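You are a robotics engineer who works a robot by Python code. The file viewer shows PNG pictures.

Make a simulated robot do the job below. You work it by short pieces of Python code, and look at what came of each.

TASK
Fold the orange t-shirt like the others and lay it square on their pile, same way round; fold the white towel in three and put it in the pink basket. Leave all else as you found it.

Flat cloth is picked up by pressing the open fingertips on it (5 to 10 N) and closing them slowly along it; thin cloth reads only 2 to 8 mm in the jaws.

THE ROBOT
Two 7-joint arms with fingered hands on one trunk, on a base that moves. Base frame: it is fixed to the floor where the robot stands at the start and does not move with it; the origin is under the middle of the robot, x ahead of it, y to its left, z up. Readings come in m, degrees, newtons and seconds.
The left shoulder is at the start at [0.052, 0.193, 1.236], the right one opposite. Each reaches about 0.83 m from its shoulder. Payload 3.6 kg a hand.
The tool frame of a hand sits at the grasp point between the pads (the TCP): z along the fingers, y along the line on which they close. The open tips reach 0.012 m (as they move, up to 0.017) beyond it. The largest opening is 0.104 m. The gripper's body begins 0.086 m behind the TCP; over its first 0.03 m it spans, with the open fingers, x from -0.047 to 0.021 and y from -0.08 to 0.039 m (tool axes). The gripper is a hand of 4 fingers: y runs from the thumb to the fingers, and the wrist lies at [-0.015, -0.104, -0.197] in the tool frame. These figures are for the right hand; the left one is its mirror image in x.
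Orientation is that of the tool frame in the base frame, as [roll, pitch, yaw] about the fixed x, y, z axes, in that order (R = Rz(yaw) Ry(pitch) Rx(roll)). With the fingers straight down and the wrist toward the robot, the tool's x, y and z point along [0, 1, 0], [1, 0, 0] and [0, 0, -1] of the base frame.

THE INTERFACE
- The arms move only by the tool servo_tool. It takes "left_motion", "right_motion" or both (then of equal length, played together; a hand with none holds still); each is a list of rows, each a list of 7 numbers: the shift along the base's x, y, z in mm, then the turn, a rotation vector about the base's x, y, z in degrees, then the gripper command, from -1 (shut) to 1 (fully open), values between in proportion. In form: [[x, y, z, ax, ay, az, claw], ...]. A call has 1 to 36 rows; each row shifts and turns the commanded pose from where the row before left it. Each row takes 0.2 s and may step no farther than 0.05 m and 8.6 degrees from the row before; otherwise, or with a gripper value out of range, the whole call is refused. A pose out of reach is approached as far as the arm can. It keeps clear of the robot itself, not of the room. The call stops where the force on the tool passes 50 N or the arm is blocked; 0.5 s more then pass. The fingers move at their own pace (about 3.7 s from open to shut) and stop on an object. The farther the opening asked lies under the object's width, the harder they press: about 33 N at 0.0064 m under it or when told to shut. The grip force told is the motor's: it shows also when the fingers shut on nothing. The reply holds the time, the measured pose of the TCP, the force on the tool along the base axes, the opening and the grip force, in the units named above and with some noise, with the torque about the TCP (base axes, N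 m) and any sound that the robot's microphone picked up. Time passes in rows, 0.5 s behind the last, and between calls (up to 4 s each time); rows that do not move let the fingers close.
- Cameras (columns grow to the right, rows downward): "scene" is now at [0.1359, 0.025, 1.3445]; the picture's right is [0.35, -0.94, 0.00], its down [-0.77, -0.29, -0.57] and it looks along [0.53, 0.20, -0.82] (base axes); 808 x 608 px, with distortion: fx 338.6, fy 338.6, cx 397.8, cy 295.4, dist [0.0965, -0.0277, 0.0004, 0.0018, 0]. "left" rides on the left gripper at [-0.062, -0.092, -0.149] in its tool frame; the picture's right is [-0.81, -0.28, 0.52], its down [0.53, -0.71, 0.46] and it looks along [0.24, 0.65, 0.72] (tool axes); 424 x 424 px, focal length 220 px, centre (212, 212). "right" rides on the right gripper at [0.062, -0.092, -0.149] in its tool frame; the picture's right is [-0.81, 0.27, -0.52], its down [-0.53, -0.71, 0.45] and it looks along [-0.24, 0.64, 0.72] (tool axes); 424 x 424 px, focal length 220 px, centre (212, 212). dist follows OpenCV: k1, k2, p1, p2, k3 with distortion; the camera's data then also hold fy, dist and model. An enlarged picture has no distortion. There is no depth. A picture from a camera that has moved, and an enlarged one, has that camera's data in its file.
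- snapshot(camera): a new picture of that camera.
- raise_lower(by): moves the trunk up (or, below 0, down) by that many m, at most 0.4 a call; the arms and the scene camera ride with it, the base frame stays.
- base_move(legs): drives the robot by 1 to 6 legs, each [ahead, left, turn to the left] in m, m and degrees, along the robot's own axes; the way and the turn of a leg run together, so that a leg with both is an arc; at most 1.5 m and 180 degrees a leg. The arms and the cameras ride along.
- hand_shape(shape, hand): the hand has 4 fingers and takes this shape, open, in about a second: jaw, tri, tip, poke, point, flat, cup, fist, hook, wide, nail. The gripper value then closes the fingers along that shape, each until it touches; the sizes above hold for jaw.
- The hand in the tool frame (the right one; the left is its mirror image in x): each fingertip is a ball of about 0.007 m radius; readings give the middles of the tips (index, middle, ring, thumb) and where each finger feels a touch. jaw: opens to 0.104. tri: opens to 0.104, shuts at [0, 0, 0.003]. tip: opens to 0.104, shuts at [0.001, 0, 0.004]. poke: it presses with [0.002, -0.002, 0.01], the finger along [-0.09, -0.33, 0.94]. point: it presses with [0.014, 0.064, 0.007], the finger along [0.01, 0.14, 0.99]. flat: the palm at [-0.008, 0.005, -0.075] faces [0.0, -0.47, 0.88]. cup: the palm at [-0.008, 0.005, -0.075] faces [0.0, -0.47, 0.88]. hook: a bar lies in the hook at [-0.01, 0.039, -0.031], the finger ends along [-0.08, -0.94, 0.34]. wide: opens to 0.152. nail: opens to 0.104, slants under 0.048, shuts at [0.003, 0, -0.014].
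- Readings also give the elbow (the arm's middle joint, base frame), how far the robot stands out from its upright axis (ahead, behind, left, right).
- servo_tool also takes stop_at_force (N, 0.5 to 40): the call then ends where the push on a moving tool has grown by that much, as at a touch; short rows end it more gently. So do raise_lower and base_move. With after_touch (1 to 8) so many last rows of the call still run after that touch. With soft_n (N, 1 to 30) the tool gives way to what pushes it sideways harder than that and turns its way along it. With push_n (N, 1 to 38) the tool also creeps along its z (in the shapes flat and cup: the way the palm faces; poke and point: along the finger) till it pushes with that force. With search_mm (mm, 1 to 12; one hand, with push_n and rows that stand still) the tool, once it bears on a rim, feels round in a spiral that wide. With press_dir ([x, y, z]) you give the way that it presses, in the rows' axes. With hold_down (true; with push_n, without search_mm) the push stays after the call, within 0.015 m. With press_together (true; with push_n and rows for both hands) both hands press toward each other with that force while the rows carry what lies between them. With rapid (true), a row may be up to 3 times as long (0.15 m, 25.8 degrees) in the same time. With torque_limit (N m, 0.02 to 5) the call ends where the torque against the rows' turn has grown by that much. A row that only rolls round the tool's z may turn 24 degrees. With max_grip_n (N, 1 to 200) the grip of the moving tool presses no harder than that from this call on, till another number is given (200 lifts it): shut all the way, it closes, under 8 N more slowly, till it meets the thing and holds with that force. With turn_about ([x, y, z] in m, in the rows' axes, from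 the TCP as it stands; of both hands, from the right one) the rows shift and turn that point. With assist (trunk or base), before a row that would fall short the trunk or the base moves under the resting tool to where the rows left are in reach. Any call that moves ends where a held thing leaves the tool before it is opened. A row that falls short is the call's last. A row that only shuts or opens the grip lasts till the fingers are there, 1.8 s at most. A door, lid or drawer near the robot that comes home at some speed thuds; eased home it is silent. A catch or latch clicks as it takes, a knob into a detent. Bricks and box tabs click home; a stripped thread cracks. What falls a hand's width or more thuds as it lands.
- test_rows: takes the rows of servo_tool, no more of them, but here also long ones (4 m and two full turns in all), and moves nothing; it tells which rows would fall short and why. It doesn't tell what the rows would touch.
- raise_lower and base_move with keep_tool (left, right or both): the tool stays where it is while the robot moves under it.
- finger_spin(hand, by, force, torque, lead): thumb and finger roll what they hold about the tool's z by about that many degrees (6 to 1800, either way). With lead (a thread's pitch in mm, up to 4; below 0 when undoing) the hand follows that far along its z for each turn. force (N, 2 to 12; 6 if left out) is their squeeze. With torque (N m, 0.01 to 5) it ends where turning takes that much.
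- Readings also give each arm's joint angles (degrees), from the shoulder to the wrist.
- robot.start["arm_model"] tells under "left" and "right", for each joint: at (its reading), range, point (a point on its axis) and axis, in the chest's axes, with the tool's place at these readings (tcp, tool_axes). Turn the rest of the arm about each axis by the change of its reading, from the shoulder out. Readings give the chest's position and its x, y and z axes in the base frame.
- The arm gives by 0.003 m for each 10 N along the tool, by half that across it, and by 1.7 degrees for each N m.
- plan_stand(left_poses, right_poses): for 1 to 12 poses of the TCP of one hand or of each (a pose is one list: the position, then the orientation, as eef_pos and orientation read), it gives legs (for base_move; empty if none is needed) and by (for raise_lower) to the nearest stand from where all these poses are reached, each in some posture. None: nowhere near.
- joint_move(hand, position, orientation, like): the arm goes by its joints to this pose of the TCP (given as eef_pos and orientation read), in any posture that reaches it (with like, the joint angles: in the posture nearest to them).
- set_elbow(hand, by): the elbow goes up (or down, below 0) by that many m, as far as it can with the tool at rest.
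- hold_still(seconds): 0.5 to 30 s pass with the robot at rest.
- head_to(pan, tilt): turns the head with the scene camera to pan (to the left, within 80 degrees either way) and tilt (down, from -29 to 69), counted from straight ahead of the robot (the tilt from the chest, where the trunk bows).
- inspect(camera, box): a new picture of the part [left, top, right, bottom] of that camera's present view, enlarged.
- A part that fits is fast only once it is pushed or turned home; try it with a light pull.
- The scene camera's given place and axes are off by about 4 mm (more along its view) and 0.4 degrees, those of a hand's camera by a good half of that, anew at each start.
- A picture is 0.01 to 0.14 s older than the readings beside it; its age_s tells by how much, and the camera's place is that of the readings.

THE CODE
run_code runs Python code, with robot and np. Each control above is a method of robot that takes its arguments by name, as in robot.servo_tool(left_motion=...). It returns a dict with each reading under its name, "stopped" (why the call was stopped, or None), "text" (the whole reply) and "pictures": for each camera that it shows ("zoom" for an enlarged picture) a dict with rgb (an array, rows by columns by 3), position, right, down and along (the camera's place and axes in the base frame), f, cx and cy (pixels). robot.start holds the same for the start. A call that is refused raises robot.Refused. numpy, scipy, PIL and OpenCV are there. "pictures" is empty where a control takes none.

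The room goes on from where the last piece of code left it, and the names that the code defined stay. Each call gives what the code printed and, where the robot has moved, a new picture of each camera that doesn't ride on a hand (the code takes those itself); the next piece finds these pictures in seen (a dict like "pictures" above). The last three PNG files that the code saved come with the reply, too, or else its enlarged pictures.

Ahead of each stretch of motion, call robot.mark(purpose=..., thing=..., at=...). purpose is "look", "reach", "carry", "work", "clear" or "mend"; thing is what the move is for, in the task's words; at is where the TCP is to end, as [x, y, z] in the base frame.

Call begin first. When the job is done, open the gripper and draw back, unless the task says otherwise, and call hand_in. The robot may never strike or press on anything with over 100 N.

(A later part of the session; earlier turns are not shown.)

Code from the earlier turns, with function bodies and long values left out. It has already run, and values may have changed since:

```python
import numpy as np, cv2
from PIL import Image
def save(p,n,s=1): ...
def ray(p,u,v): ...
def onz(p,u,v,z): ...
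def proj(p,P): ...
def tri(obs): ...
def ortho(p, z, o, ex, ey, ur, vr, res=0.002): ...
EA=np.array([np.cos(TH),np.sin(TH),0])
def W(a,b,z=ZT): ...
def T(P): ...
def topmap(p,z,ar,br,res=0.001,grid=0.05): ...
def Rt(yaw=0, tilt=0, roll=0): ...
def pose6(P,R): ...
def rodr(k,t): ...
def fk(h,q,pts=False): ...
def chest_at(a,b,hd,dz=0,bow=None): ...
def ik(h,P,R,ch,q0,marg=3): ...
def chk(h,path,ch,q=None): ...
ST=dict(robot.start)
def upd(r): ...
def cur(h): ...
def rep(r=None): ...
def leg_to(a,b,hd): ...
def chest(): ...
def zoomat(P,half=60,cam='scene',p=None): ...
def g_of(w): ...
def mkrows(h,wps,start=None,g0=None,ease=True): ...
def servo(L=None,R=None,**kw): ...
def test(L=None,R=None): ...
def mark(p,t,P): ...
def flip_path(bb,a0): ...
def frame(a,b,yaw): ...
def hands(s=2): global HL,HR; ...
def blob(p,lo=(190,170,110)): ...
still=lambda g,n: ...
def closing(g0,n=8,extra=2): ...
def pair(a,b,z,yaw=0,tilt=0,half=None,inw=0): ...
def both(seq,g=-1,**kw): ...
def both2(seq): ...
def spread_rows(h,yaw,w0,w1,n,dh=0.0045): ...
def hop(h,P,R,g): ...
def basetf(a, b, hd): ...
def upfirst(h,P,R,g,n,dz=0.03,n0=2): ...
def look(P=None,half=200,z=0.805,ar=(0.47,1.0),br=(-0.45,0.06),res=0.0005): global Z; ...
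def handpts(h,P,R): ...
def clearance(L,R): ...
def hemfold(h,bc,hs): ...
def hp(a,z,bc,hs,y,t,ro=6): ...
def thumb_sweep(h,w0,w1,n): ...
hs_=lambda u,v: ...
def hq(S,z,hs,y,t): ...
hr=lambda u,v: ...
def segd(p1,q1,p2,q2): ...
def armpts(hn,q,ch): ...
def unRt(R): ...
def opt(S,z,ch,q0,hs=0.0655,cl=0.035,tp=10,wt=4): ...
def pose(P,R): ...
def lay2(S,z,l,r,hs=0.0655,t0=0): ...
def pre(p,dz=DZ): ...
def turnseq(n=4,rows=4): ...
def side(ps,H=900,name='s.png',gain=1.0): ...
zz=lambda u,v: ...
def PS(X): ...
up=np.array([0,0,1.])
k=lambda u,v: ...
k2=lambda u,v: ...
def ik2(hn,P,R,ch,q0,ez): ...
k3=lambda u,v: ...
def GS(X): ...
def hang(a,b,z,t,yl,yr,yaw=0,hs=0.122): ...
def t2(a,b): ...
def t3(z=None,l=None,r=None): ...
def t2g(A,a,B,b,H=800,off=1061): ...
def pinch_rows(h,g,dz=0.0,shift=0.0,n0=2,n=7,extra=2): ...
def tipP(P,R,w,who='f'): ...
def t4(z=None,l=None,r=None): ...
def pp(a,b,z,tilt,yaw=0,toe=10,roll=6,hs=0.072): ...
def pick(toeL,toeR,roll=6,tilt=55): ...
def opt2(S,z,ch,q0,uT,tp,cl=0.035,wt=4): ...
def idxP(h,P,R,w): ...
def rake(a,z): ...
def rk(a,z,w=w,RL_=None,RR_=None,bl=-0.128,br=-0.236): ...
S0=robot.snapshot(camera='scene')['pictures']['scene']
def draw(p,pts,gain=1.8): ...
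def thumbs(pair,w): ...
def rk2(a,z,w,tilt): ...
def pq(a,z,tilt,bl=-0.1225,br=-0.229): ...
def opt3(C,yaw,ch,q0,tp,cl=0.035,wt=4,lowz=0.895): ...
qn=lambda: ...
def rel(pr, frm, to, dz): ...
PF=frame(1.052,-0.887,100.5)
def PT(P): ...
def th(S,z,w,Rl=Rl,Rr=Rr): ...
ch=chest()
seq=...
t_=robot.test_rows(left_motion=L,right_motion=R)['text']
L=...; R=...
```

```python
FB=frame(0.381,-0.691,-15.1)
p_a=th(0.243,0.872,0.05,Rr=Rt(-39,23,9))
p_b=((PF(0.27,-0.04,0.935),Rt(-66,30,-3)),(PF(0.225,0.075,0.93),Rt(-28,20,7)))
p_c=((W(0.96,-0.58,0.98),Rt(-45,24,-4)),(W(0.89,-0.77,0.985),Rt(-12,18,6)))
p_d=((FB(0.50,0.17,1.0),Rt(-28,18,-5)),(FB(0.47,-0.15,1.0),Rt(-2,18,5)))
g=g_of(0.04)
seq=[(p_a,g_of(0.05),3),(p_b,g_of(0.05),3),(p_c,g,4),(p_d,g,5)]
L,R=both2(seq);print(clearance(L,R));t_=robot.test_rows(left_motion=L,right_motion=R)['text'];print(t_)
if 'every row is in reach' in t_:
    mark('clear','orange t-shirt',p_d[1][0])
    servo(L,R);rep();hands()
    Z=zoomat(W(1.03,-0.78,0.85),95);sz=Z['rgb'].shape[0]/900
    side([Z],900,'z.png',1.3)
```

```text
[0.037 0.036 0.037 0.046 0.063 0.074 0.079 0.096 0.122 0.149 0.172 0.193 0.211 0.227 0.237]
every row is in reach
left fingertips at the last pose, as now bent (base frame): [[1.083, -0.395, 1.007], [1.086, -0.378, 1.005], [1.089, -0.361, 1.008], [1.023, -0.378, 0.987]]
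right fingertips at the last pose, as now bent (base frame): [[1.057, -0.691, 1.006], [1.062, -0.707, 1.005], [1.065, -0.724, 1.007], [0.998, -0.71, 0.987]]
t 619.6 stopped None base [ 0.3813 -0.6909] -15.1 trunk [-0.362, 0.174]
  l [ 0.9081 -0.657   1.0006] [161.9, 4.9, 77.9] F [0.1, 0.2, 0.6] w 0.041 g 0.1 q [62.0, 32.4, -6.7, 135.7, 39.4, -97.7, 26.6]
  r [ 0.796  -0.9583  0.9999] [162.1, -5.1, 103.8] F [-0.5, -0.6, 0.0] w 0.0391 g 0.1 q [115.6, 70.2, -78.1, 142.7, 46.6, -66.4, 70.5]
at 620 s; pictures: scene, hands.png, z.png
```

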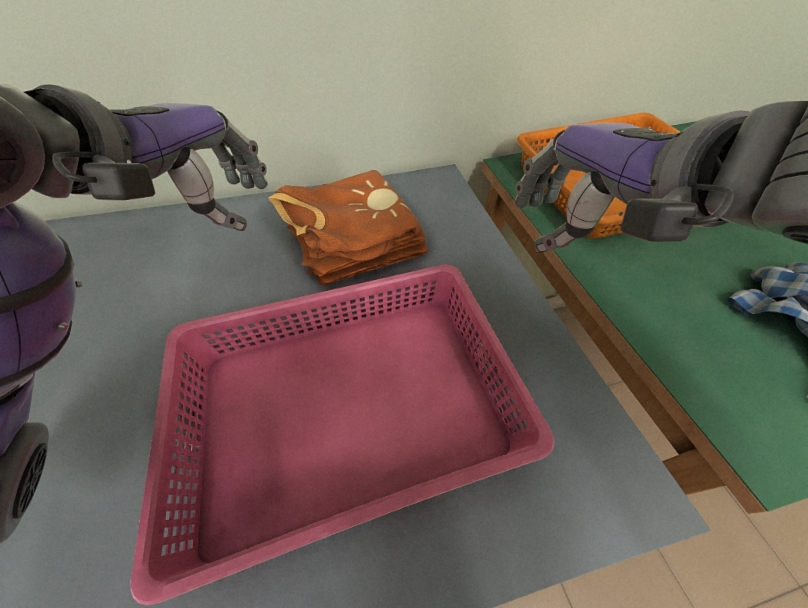

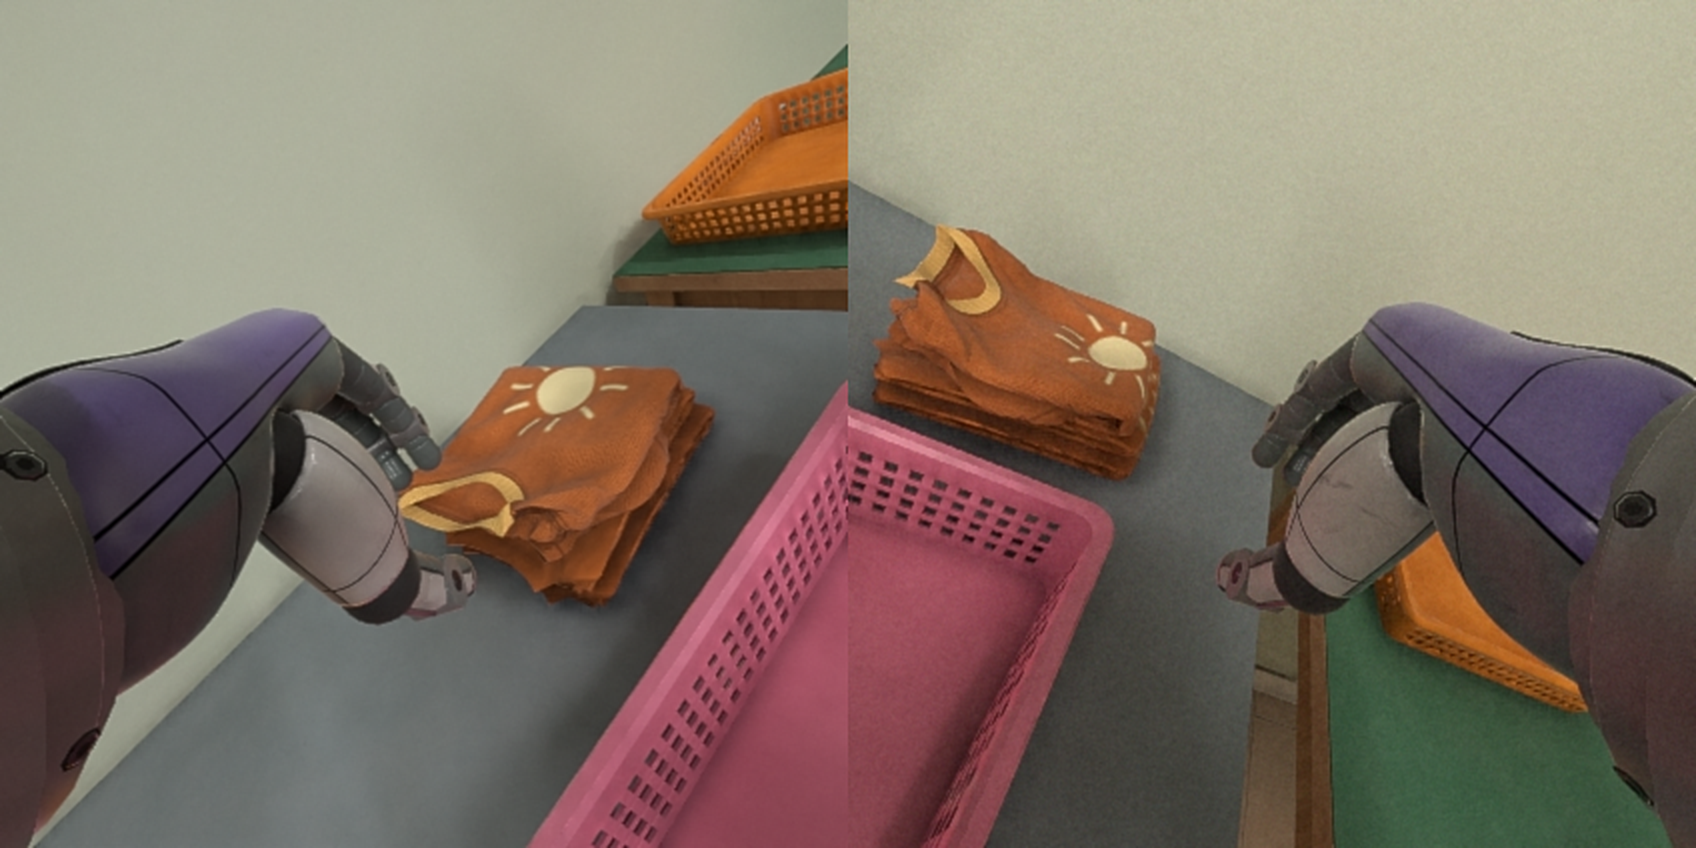

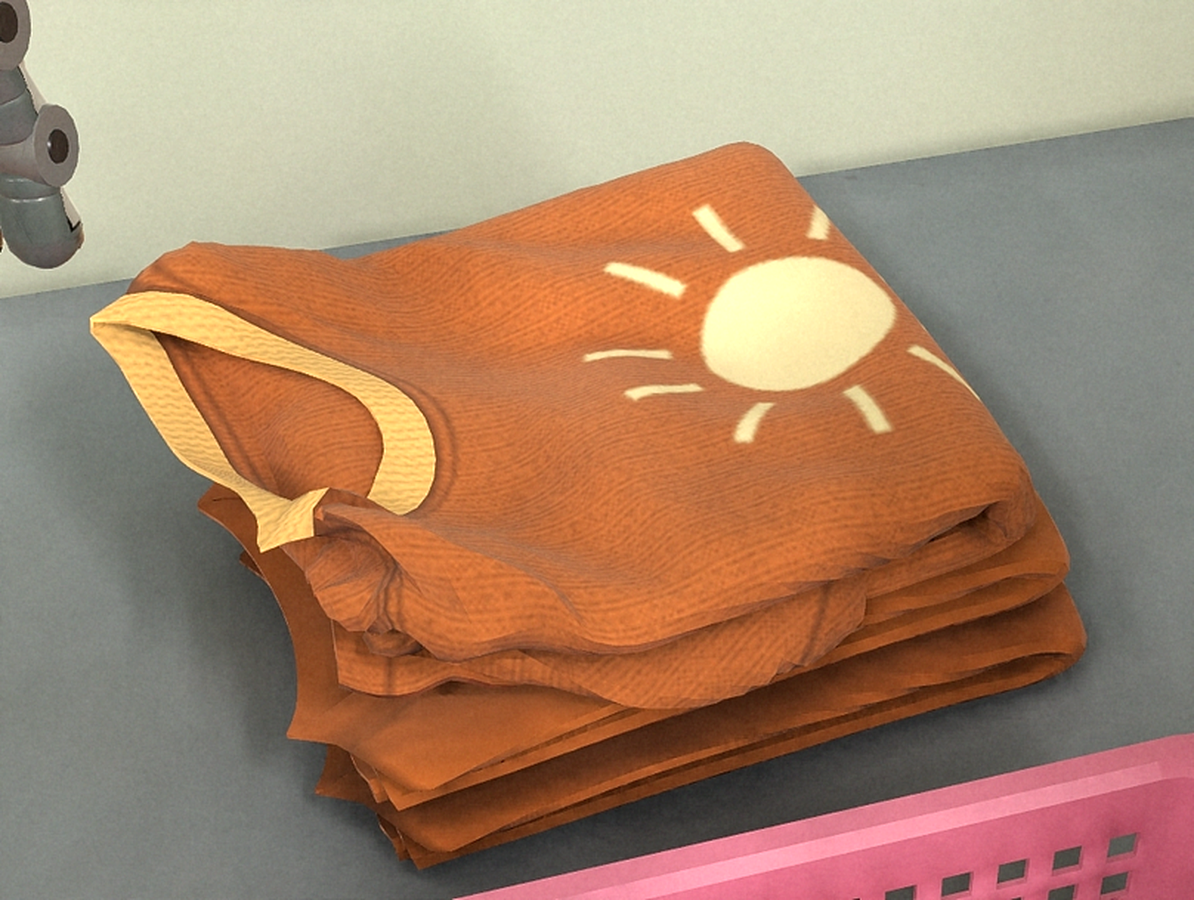

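```python
ZL=robot.inspect(camera='left',box=[185,160,375,330])['pictures']['zoom']
ZR=robot.inspect(camera='right',box=[0,90,175,260])['pictures']['zoom']
side([ZL,ZR],900,'zz.png',1.7)
print(ZL['rgb'].shape,ZR['rgb'].shape)
for nm,args in[('collar far',((92,325),(398,510),(936,228))),('collar near',((260,552),(505,536),(895,280))),('shoulder far',((192,242),None,(975,231))),('sun',((797,323),(565,390),(1117,353))),('collar front',((437,465),(490,472),(1001,295))),('pile collar near',((288,738),(535,592),(875,342))),('pile shoulder near',((402,795),(600,575),(880,380)))]:
    X,res=t4(*args);print(nm,PT(W(*X)),res)
```

```text
(424, 424, 3) (424, 424, 3)
collar far [ 0.225 -0.054  0.891] [0.0013, 0.0021, 0.0015]
collar near [0.207 0.049 0.89 ] [0.0012, 0.0004, 0.0013]
shoulder far [ 0.194 -0.049  0.908] [0.0019, 0.0019]
sun [ 0.047 -0.002  0.872] [0.0024, 0.0011, 0.0014]
collar front [ 0.155 -0.005  0.873] [0.0144, 0.0075, 0.0072]
pile collar near [0.215 0.052 0.831] [0.0013, 0.0007, 0.0009]
pile shoulder near [0.191 0.093 0.839] [0.0036, 0.0038, 0.0028]
at 620 s; pictures: zz.png
```

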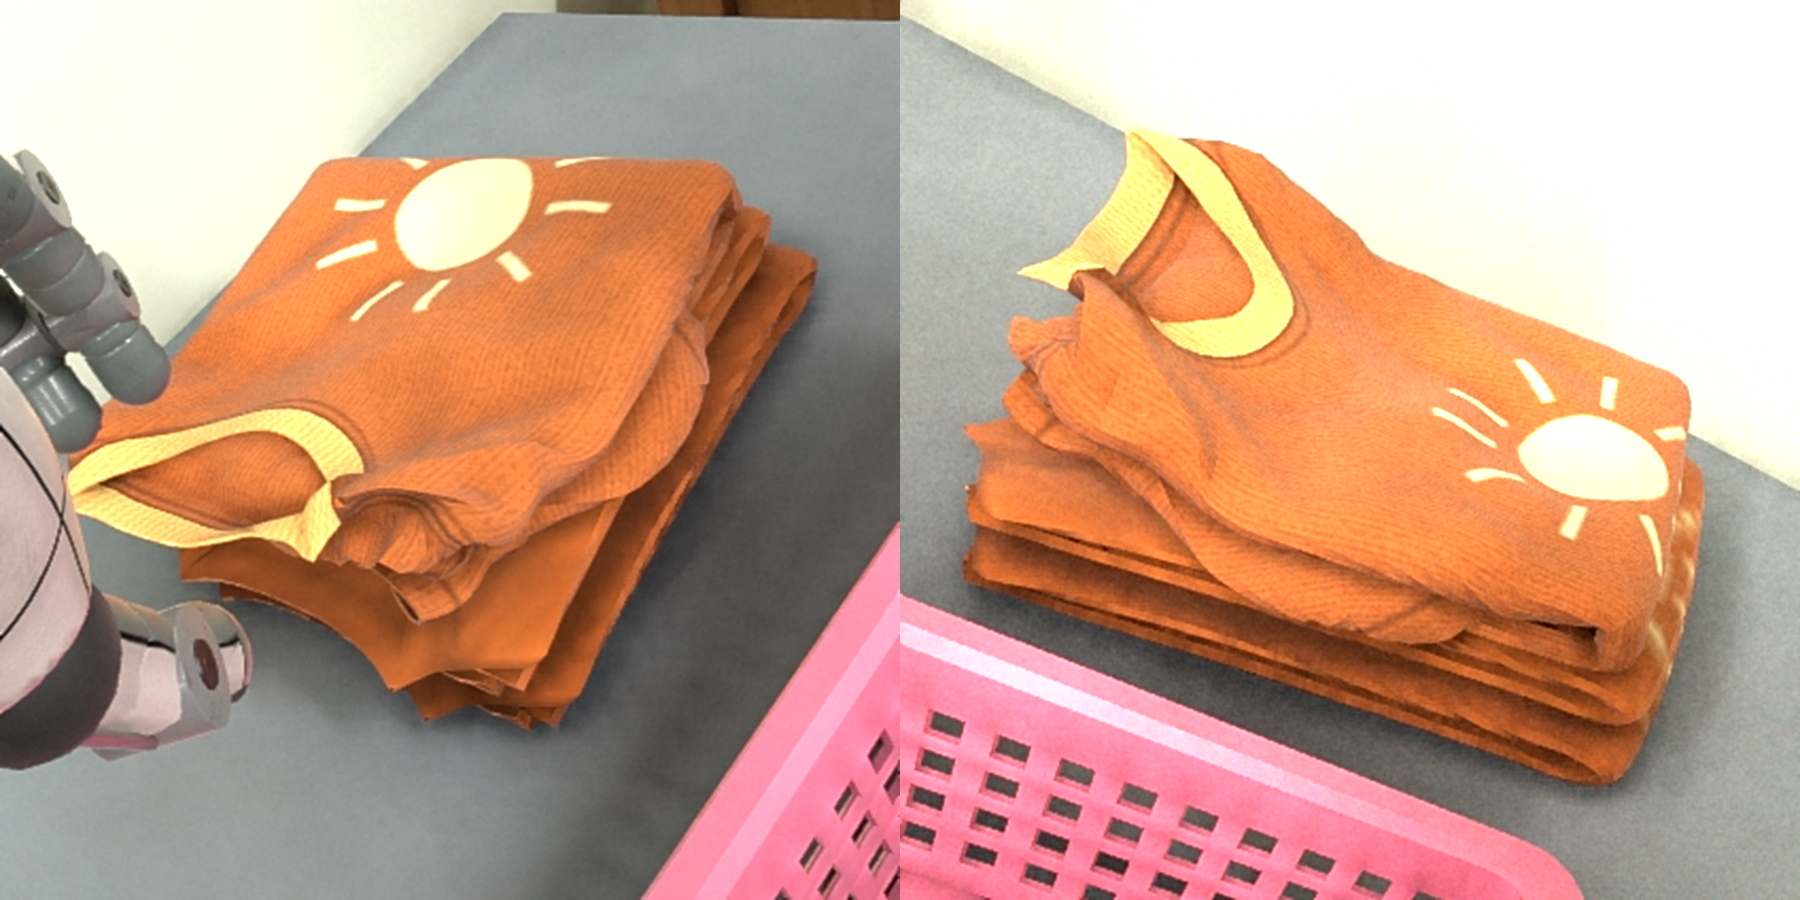

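```python
print(T(np.array(ST['left_elbow'])),T(np.array(ST['right_elbow'])))
Rp=Rt(10.5,3,0)
wps=[(W(0.93,-0.80,0.975),Rt(6,10,3),g_of(0.075),5),(PF(0.187,0.003,0.935),Rp,g_of(0.10),4),(PF(0.187,0.003,0.905),Rp,g_of(0.10),2)]
R=mkrows('right',wps)
L=mkrows('left',[(W(0.87,-0.46,1.0),Rt(-22,16,-5),g_of(0.04),7),(W(0.87,-0.46,1.0),Rt(-22,16,-5),g_of(0.04),4)])
print(clearance(L,R));test(L,R)
ch=chest();chk('right',[(w[0],w[1]) for w in wps]+[(PF(0.187,0.003,0.858),Rp)],ch,ST['right_joint angles']);chk('left',[(W(0.87,-0.46,1.0),Rt(-22,16,-5))],ch,ST['left_joint angles'])
```

```text
[ 0.7006 -0.4096  0.917 ] [ 0.4567 -1.2073  1.123 ]
[0.235 0.237 0.241 0.246 0.246 0.22  0.186 0.162 0.157 0.155 0.155]
every row is in reach
left fingertips at the last pose, as now bent (base frame): [[0.989, -0.212, 1.004], [0.99, -0.195, 1.002], [0.992, -0.178, 1.005], [0.936, -0.202, 0.989]]
right fingertips at the last pose, as now bent (base frame): [[1.191, -0.381, 0.902], [1.198, -0.396, 0.903], [1.206, -0.411, 0.906], [1.144, -0.411, 0.9]]
r [ 0.93  -0.8    0.975] err 0 0.0 [119.  27. -84. 108.  49. -71.  66.] elb [ 0.65 -1.09  1.12] wr [ 0.8  -0.84  1.15]
r [ 1.015 -0.704  0.935] err 0 0.0 [117.   0. -85.  69.  56. -65.  49.] elb [ 0.71 -0.95  1.11] wr [ 0.9  -0.74  1.13]
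r [ 1.015 -0.704  0.905] err 0 0.0 [114.   0. -87.  69.  53. -62.  50.] elb [ 0.71 -0.95  1.1 ] wr [ 0.9  -0.74  1.1 ]
r [ 1.015 -0.704  0.858] err 0 0.0 [110.  -0. -89.  67.  50. -58.  51.] elb [ 0.71 -0.95  1.07] wr [ 0.9  -0.74  1.05]
l [ 0.87 -0.46  1.  ] err 0 0.0 [  44.   34.   41.  136.   60. -108.    4.] elb [ 0.63 -0.36  0.89] wr [ 0.74 -0.38  1.16]
at 620 s; pictures: scene
```

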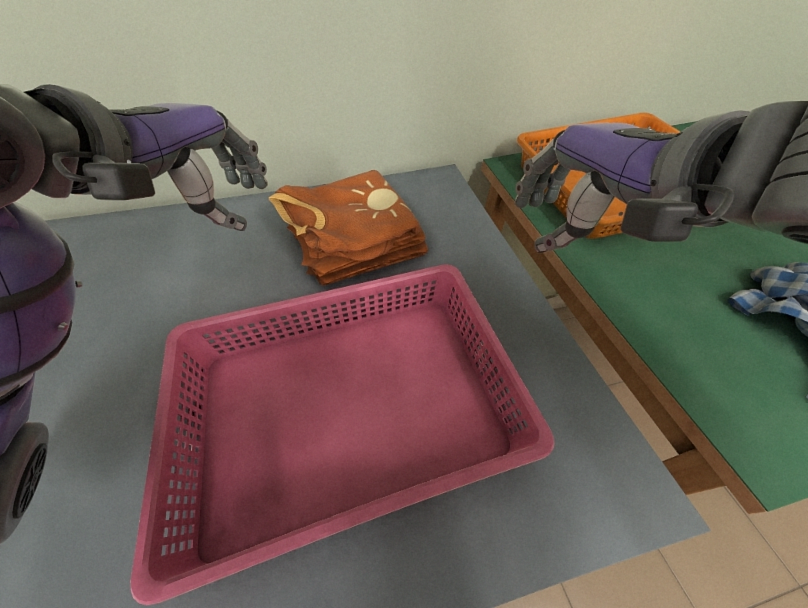

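```python
mark('clear','orange t-shirt',cur('right')[0]+up*0.1)
r=upd(robot.raise_lower(by=0.10));print(r['stopped']);rep()
print(T(np.array(ST['left_elbow'])),T(np.array(ST['right_elbow'])))
wps=[(W(0.92,-0.81,1.02),Rt(6,10,3),g_of(0.075),5),(PF(0.187,0.003,0.94),Rp,g_of(0.10),4),(PF(0.187,0.003,0.905),Rp,g_of(0.10),2)]
R=mkrows('right',wps)
PLw=W(0.86,-0.50,1.0);RLw=Rt(-22,12,-5)
L=mkrows('left',[(PLw,RLw,g_of(0.04),11)])
print(clearance(L,R));test(L,R)
ch=chest();chk('right',[(w[0],w[1]) for w in wps]+[(PF(0.187,0.003,0.858),Rp)],ch,ST['right_joint angles']);chk('left',[(PLw,RLw)],ch,ST['left_joint angles'])
```

```text
None
t 621.3 stopped None base [ 0.3813 -0.691 ] -15.1 trunk [-0.462, 0.074]
  l [ 0.9079 -0.6572  1.0989] [162.0, 4.8, 77.8] F [-0.1, 0.2, 0.3] w 0.041 g 0.1 q [55.5, 38.2, -13.3, 130.5, 40.7, -89.7, 30.0]
  r [ 0.796  -0.959   1.0986] [162.0, -5.2, 103.8] F [-0.5, -1.2, 0.2] w 0.0391 g 0.1 q [74.1, 60.4, -43.4, 137.6, 44.8, -75.4, 56.4]
[ 0.6828 -0.3806  1.0441] [ 0.4551 -1.184   1.148 ]
TOO BIG right 55.292548551719435 2.6495287481951735
[0.22  0.196 0.176 0.161 0.153 0.128 0.095 0.083 0.094 0.107 0.115]
every row is in reach
left fingertips at the last pose, as now bent (base frame): [[0.99, -0.253, 1.004], [0.992, -0.236, 1.002], [0.994, -0.219, 1.005], [0.937, -0.243, 0.993]]
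right fingertips at the last pose, as now bent (base frame): [[1.19, -0.381, 0.903], [1.198, -0.396, 0.904], [1.206, -0.411, 0.907], [1.144, -0.411, 0.902]]
r [ 0.92 -0.81  1.02] err 0 0.0 [ 83.  24. -62. 105.  34. -77.  49.] elb [ 0.61 -1.06  1.1 ] wr [ 0.79 -0.85  1.2 ]
r [ 1.015 -0.704  0.94 ] err 0 0.0 [ 88.  -6. -67.  55.  35. -61.  34.] elb [ 0.67 -0.91  1.12] wr [ 0.9  -0.74  1.13]
r [ 1.015 -0.704  0.905] err 0 0.0 [ 85.  -7. -69.  51.  33. -56.  34.] elb [ 0.66 -0.9   1.11] wr [ 0.9  -0.74  1.1 ]
r [ 1.015 -0.704  0.858] err 0 0.0 [ 82. -10. -70.  43.  32. -49.  33.] elb [ 0.66 -0.88  1.09] wr [ 0.9  -0.74  1.05]
l [ 0.86 -0.5   1.  ] err 0 0.0 [ 16.  35.  26. 134.  49. -84.   7.] elb [ 0.53 -0.34  0.99] wr [ 0.74 -0.42  1.17]
at 621 s; pictures: scene
```

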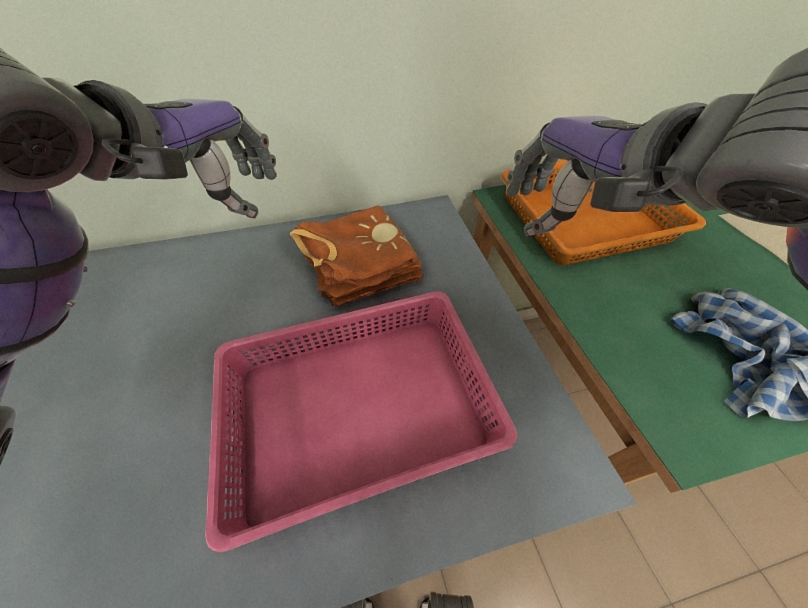

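```python
wps=[(W(0.92,-0.81,1.02),Rt(6,10,3),g_of(0.075),6),(PF(0.187,0.003,0.945),Rp,g_of(0.10),5),(PF(0.187,0.003,0.91),Rp,g_of(0.10),2)]
R=mkrows('right',wps)
PLw=W(0.88,-0.52,1.0)
L=mkrows('left',[(W(0.885,-0.55,1.04),Rt(-24,14,-5),g_of(0.04),7),(PLw,RLw,g_of(0.04),6)])
print(clearance(L,R))
mark('reach','orange t-shirt',wps[-1][0])
servo(L,R)
mark('work','orange t-shirt',PF(0.187,0.003,0.856))
servo(None,[[0,0,-6,0,0,0,g_of(0.10)]]*9,stop_at_force=3.5);rep();hands()
Z=zoomat(W(1.03,-0.78,0.85),95);sz=Z['rgb'].shape[0]/900
side([Z],900,'z.png',1.3)
```

```text
[0.228 0.214 0.203 0.193 0.184 0.176 0.158 0.129 0.105 0.093 0.093 0.093 0.093]
STOPPED stopped in row 9 (right hand): the force on the tool changed by as much as was asked; the commanded pose now lies on the row's line, as far along as the tool got
t 627.2 stopped stopped in row 9 (right hand): the force on the tool changed by as much as was asked; the commanded pose now lies on the row's line, as far along as the tool got base [ 0.3814 -0.691 ] -15.1 trunk [-0.462, 0.074]
  l [ 0.8801 -0.5196  1.0013] [167.9, 5.4, 84.1] F [-0.2, 0.4, 0.6] w 0.041 g 0.1 q [17.5, 46.4, 15.8, 131.6, 49.2, -75.1, 17.9]
  r [ 1.0143 -0.7028  0.8636] [177.3, 0.1, 116.6] F [-0.5, -0.6, 2.9] w 0.0955 g 0.1 q [89.3, -8.3, -86.6, 44.3, 44.6, -45.6, 40.6]
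at 627 s; pictures: scene, hands.png, z.png
```

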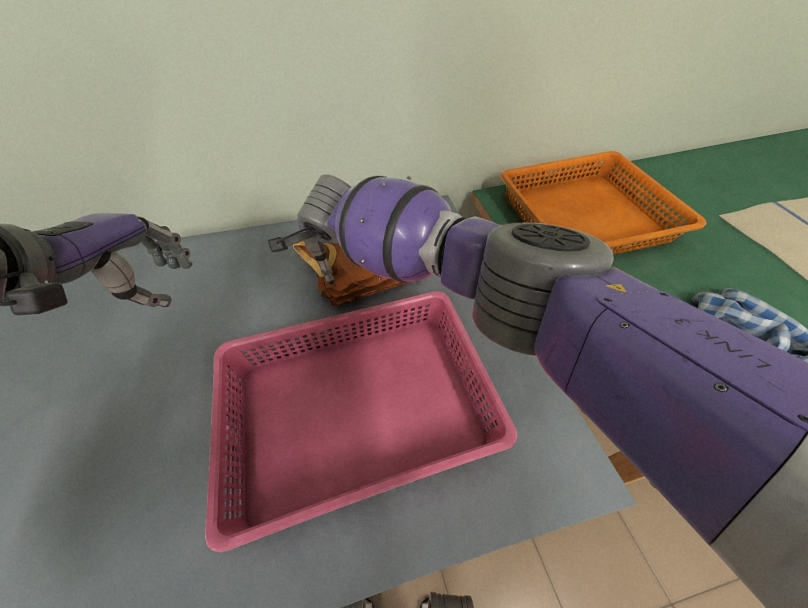

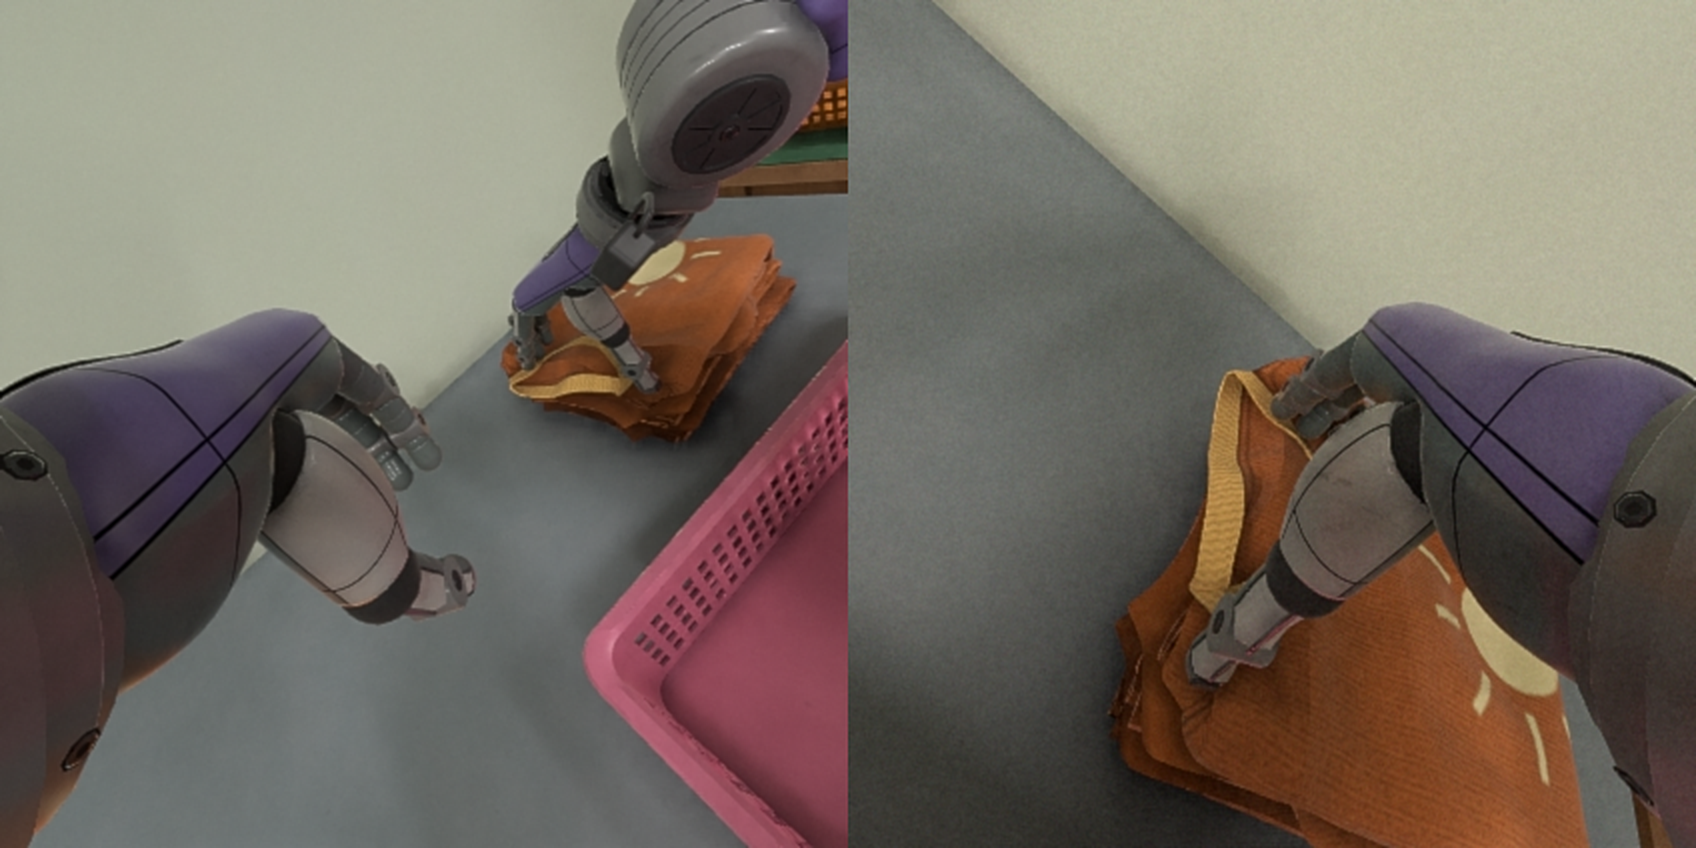

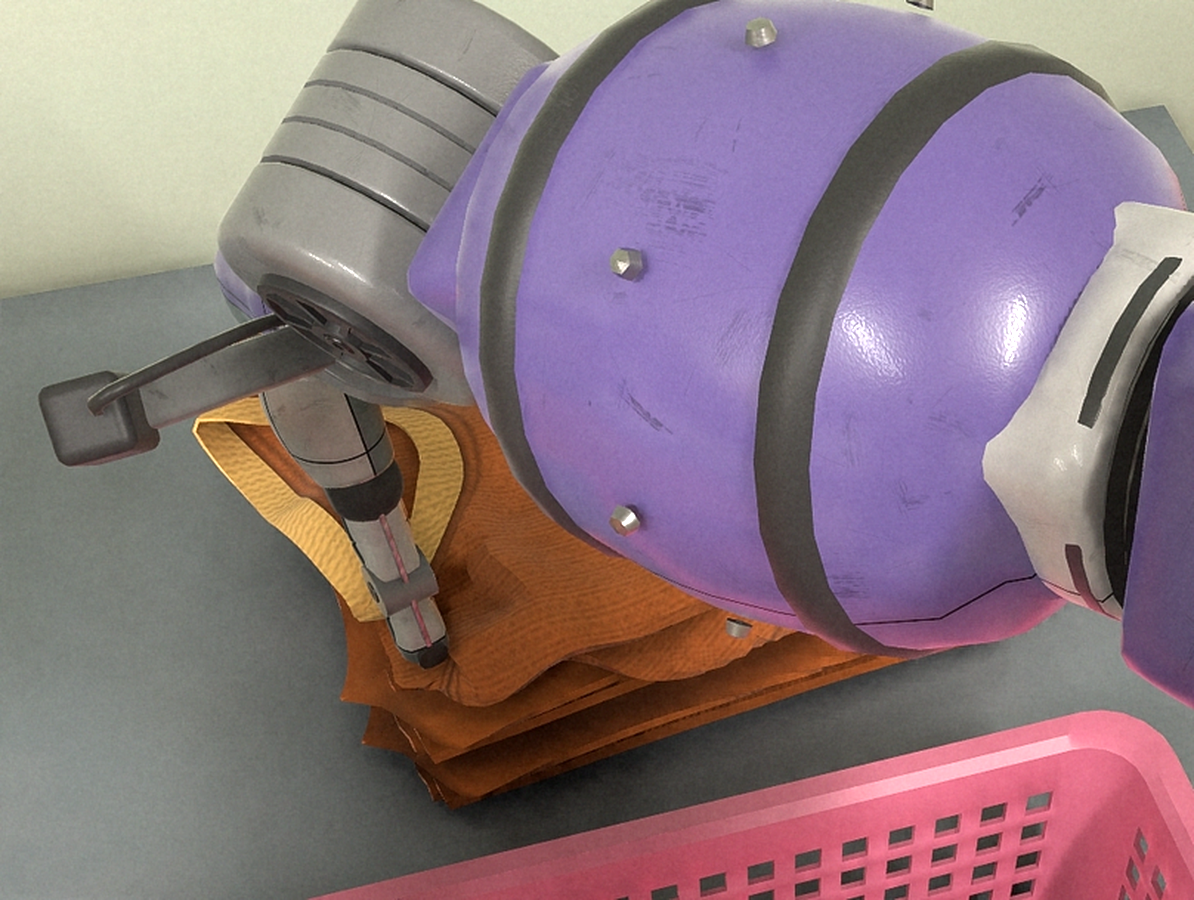

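```python
P0,R0=cur('right')
wps=[(P0+up*0.025,Rp,g_of(0.10),3),(P0+up*0.075-EA*0.01,Rp,g_of(0.09),2),(W(0.92,-0.80,0.99),Rt(2,8,3),g_of(0.06),4),(W(0.83,-0.94,1.0),Rt(-5,10,5),g_of(0.04),5)]
R=mkrows('right',wps)
mark('clear','orange t-shirt',wps[-1][0])
servo(None,R);rep();hands()
Z=zoomat(W(1.03,-0.78,0.85),80);sz=Z['rgb'].shape[0]/900
side([Z],900,'z.png',1.3)
```

```text
t 630.5 stopped None base [ 0.3813 -0.691 ] -15.1 trunk [-0.462, 0.074]
  l [ 0.8802 -0.5195  1.0014] [167.9, 5.4, 84.1] F [0.3, 0.4, 0.2] w 0.041 g 0.0 q [17.6, 46.5, 15.8, 131.6, 49.3, -75.2, 17.9]
  r [ 0.8297 -0.9405  0.9992] [169.9, -4.9, 100.8] F [-0.6, -0.6, 0.1] w 0.0395 g 0.0 q [90.4, 55.6, -77.9, 126.2, 36.3, -66.6, 69.3]
at 630 s; pictures: scene, hands.png, z.png
```

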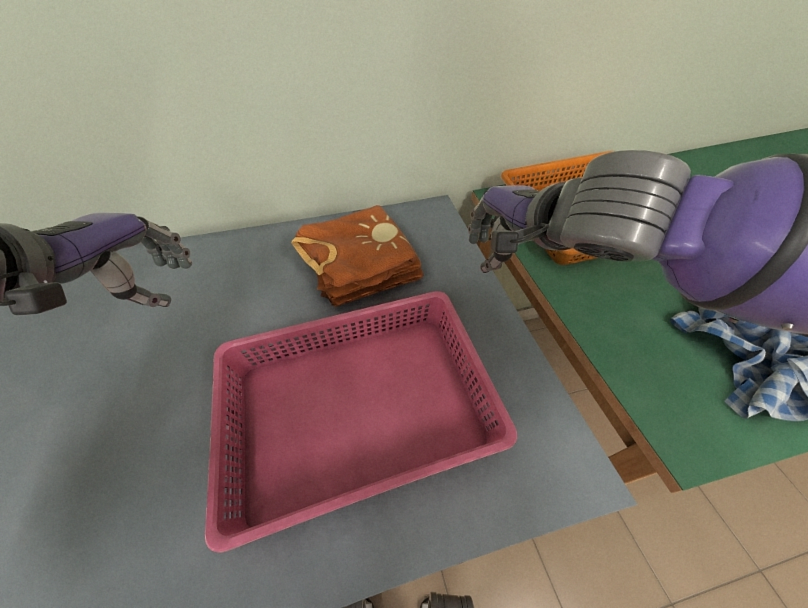

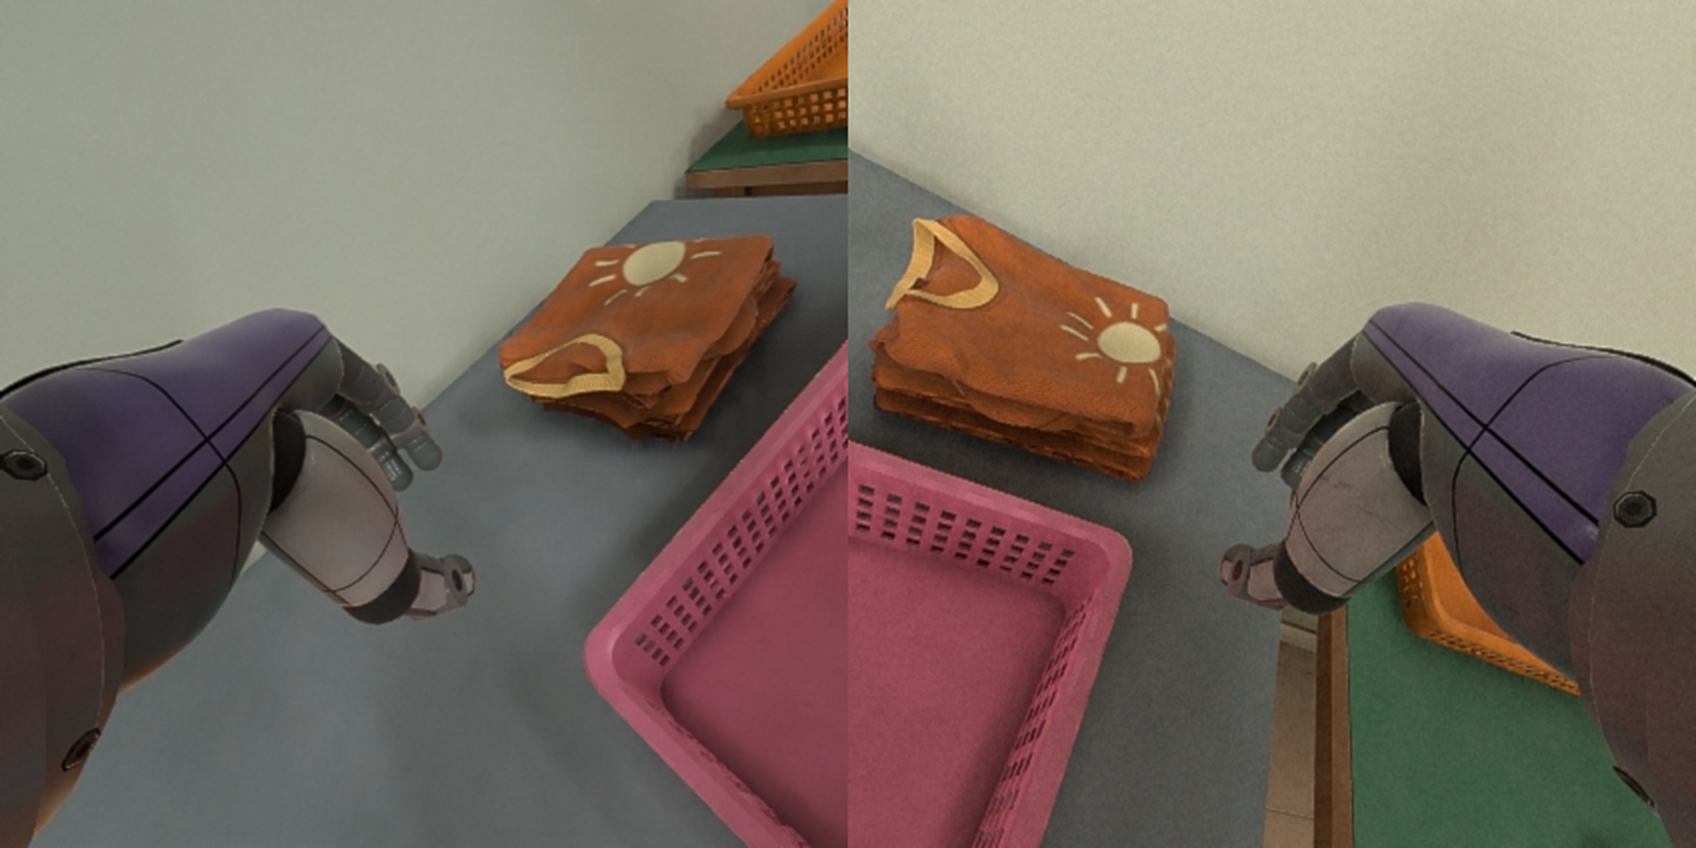

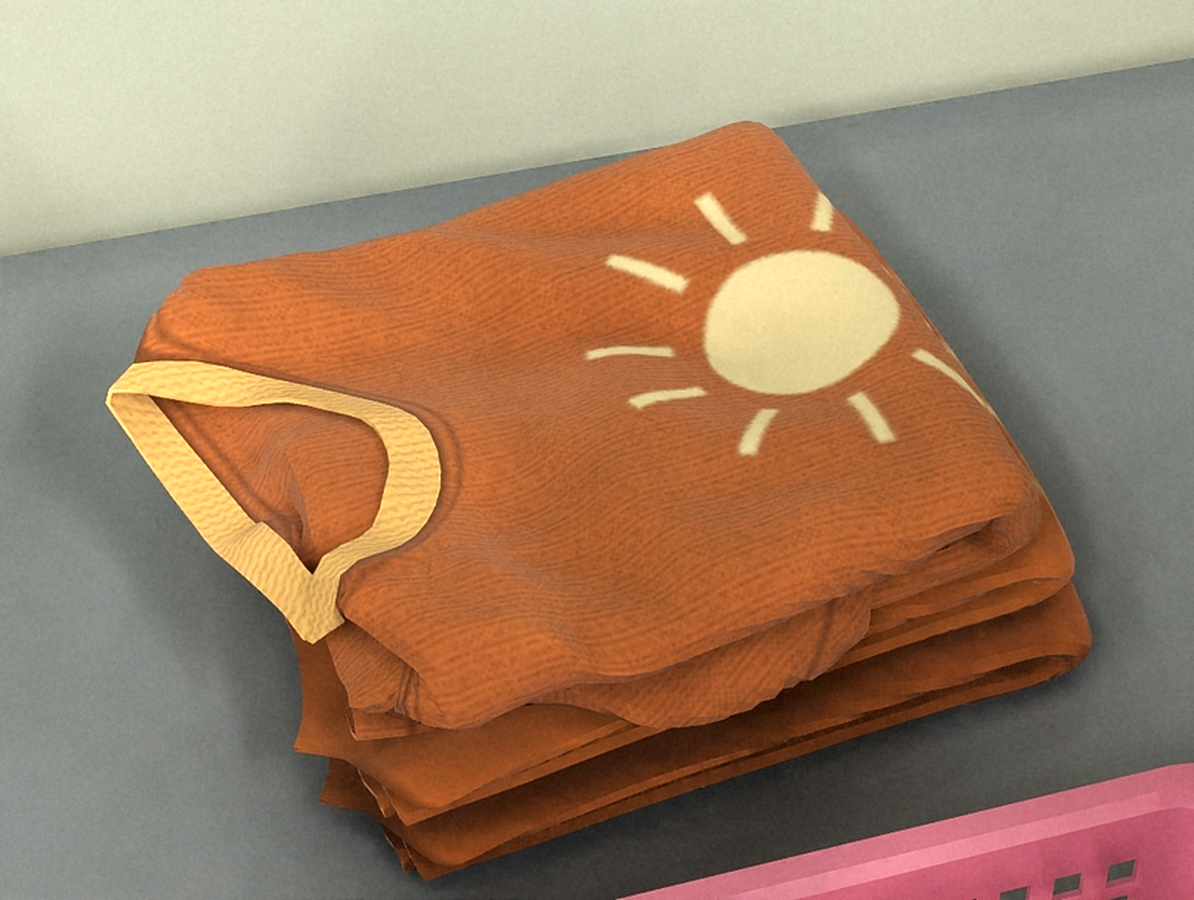

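```python
for nm,args in[('collar far',((107,402),(505,378),(914,219))),('collar near',((308,643),(618,393),(887,305))),('sun',((802,322),(653,262),(1129,342))),('ray1',((590,353),(605,303),(1061,324))),('ray2',((886,438),(718,252),(1120,382))),('pile collar near',((294,748),(623,428),(868,343)))]:
    X,res=t4(*args);print(nm,PT(W(*X)),res)
im=topmap(Z,0.87,(0.88,1.2),(-0.95,-0.6),0.0004,grid=0)
for z,col in((0.87,(0,255,0)),):
    pts=[T(PF(S,t,z)) for S,t in[(-0.003,-0.088),(0.195,-0.088),(0.217,-0.048),(0.217,0.05),(0.195,0.089),(-0.003,0.089)]]
    cv2.polylines(im,[np.array([[(-0.6-p[1])/0.0004,(1.2-p[0])/0.0004] for p in pts]).astype(np.int32)],True,col,1)
Image.fromarray(np.clip(im*1.3,0,255).astype(np.uint8)).save('m.png')
```

```text
collar far [ 0.229 -0.048  0.878] [0.003, 0.0022, 0.0009]
collar near [0.205 0.047 0.866] [0.0024, 0.0018, 0.0032]
sun [ 0.047 -0.003  0.872] [0.0025, 0.0009, 0.0017]
ray1 [ 0.103 -0.019  0.862] [0.0035, 0.0054, 0.0084]
ray2 [0.047 0.055 0.878] [0.0014, 0.0018, 0.0005]
pile collar near [0.216 0.051 0.832] [0.0012, 0.0009, 0.0008]
at 630 s; pictures: m.png
```

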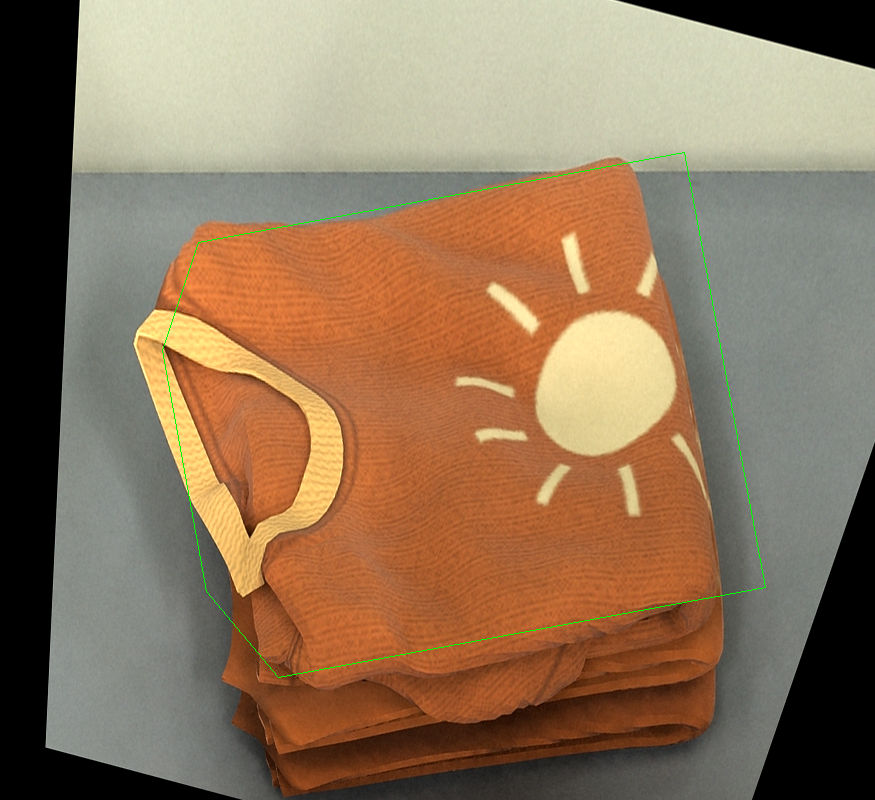

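```python
k=608/900
for nm,uv in[('near L',(90,476)),('near R',(319,476)),('far L',(248,265)),('far R',(402,269)),('stripe L',(194,346)),('stripe R',(377,351))]:
    print(nm,T(onz(S0,uv[0]*k,uv[1]*k,0.803)).round(3))
for z in(0.72,0.78,0.82):
    print(z,[T(onz(S0,u*k,v*k,z)).round(2) for u,v in[(197,203),(0,430),(162,205),(72,292)]])
for z in(0.9,0.95,1.0):
    print(z,[T(onz(S0,u*k,v*k,z)).round(2) for u,v in[(112,132),(2,220)]])
for ba in(0.24,0.27,0.30):
    ch=chest_at(ba,0.30,0);print('base',ba)
    chk('left',[(W(0.572,0.41,0.812),Rt(0,0,0)),(W(0.68,0.41,0.885),Rt(0,-10,0)),(W(0.85,0.41,0.83),Rt(0,-25,0)),(W(0.972,0.41,0.812),Rt(0,0,0)),(W(0.72,0.41,0.83),Rt(0,30,0))],ch,ST['left_joint angles'])
```

```text
near L [0.552 0.442 0.803]
near R [0.55  0.171 0.803]
far L [1.003 0.437 0.803]
far R [1.001 0.168 0.803]
stripe L [0.789 0.431 0.803]
stripe R [0.784 0.159 0.803]
0.72 [array([1.36, 0.73, 0.72]), array([0.69, 0.71, 0.72]), array([1.35, 0.8 , 0.72]), array([1.03, 0.81, 0.72])]
0.78 [array([1.25, 0.65, 0.78]), array([0.64, 0.63, 0.78]), array([1.24, 0.71, 0.78]), array([0.95, 0.71, 0.78])]
0.82 [array([1.18, 0.59, 0.82]), array([0.61, 0.57, 0.82]), array([1.16, 0.65, 0.82]), array([0.89, 0.65, 0.82])]
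0.9 [array([1.28, 0.74, 0.9 ]), array([0.96, 0.73, 0.9 ])]
0.95 [array([1.15, 0.64, 0.95]), array([0.87, 0.63, 0.95])]
1.0 [array([1.03, 0.54, 1.  ]), array([0.79, 0.53, 1.  ])]
base 0.24
l [0.572 0.41  0.812] err 0 0.0 [  4.  17. -26. 133. -12. -78.  31.] elb [0.23 0.57 0.94] wr [0.47 0.42 1.01]
l [0.68  0.41  0.885] err 0 0.0 [  35.    9.  -20.  119.    4. -103.   22.] elb [0.39 0.53 0.94] wr [0.61 0.42 1.1 ]
l [0.85 0.41 0.83] err 0 0.0 [ 73.  -1. -16.  42.  10. -81.  12.] elb [0.55 0.48 1.07] wr [0.84 0.42 1.05]
l [0.972 0.41  0.812] err 16 1.4 [ 84.  -5. -11.  11.   0. -36.  12.] elb [0.58 0.46 1.12] wr [0.85 0.43 1.01]
l [0.72 0.41 0.83] err 0 0.0 [  9.   3. -15. 113. -25. -37.  26.] elb [0.25 0.5  0.93] wr [0.53 0.42 0.95]
base 0.27
l [0.572 0.41  0.812] err 0 0.0 [ -2.  17. -26. 136. -15. -76.  31.] elb [0.23 0.57 0.95] wr [0.47 0.42 1.01]
l [0.68  0.41  0.885] err 0 0.0 [  30.    8.  -19.  125.    2. -105.   22.] elb [0.4  0.53 0.93] wr [0.61 0.42 1.1 ]
l [0.85 0.41 0.83] err 0 0.0 [ 65.   0. -16.  58.   8. -89.  13.] elb [0.56 0.49 1.03] wr [0.84 0.42 1.05]
l [0.972 0.41  0.812] err 0 0.0 [ 75.  -2. -17.  30.   4. -46.  15.] elb [0.59 0.47 1.07] wr [0.87 0.42 1.01]
l [0.72 0.41 0.83] err 0 0.0 [  3.  -0. -13. 117. -24. -34.  21.] elb [0.25 0.49 0.93] wr [0.53 0.42 0.95]
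base 0.3
l [0.572 0.41  0.812] err 0 0.0 [ -9.  17. -26. 139. -18. -73.  31.] elb [0.22 0.57 0.96] wr [0.47 0.42 1.01]
l [0.68  0.41  0.885] err 0 0.0 [  25.    8.  -19.  131.   -1. -107.   20.] elb [0.4  0.52 0.93] wr [0.61 0.42 1.1 ]
l [0.85 0.41 0.83] err 0 0.0 [ 58.   1. -14.  70.   7. -94.  13.] elb [0.56 0.49 1.  ] wr [0.84 0.42 1.05]
l [0.972 0.41  0.812] err 0 0.0 [ 64.  -0. -16.  51.   1. -56.  15.] elb [0.58 0.48 1.03] wr [0.87 0.42 1.01]
l [0.72 0.41 0.83] err 0 0.0 [ -4.  -3. -12. 121. -23. -31.  16.] elb [0.25 0.47 0.94] wr [0.53 0.42 0.95]
at 630 s; pictures: none, as the robot has not moved
```

```python
gT=g_of(0.033)
pr=((FB(0.40,0.18,0.97),Rt(-15.1-4,3,0)),(FB(0.40,-0.18,0.97),Rt(-15.1+4,3,0)))
L,R=both2([(pr,gT,6)]);print(clearance(L,R));t_=robot.test_rows(left_motion=L,right_motion=R)['text'];print(t_)
lg=leg_to(0.283,0.303,0);print(lg)
mark('reach','white towel',W(0.683,0.123,0.97))
if 'every row is in reach' in t_:
    servo(L,R);rep();print(ST['stands out'],T(np.array(ST['left_elbow'])),T(np.array(ST['right_elbow'])))
```

```text
[0.303 0.281 0.259 0.237 0.216 0.206]
every row is in reach
left fingertips at the last pose, as now bent (base frame): [[0.98, -0.382, 0.967], [0.981, -0.365, 0.967], [0.983, -0.349, 0.971], [0.925, -0.373, 0.965]]
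right fingertips at the last pose, as now bent (base frame): [[0.983, -0.726, 0.967], [0.986, -0.743, 0.967], [0.989, -0.76, 0.97], [0.933, -0.737, 0.966]]
[-0.22869483968894486, 0.9752816848030573, 15.1]
t 632.2 stopped None base [ 0.3813 -0.691 ] -15.1 trunk [-0.462, 0.074]
  l [ 0.8145 -0.6219  0.9696] [176.9, 0.0, 86.7] F [0.0, 0.3, 0.6] w 0.0323 g 0.0 q [33.1, 38.3, -16.4, 142.4, 25.3, -98.3, 36.5]
  r [ 0.7209 -0.9688  0.9703] [176.8, -0.3, 95.0] F [-0.7, -0.2, 0.1] w 0.032 g 0.0 q [86.1, 68.0, -80.8, 142.7, 34.1, -76.0, 75.6]
[0.46, 0.26, 0.45, 0.53] [ 0.6003 -0.3602  0.995 ] [ 0.4331 -1.1954  1.177 ]
at 632 s; pictures: scene
```

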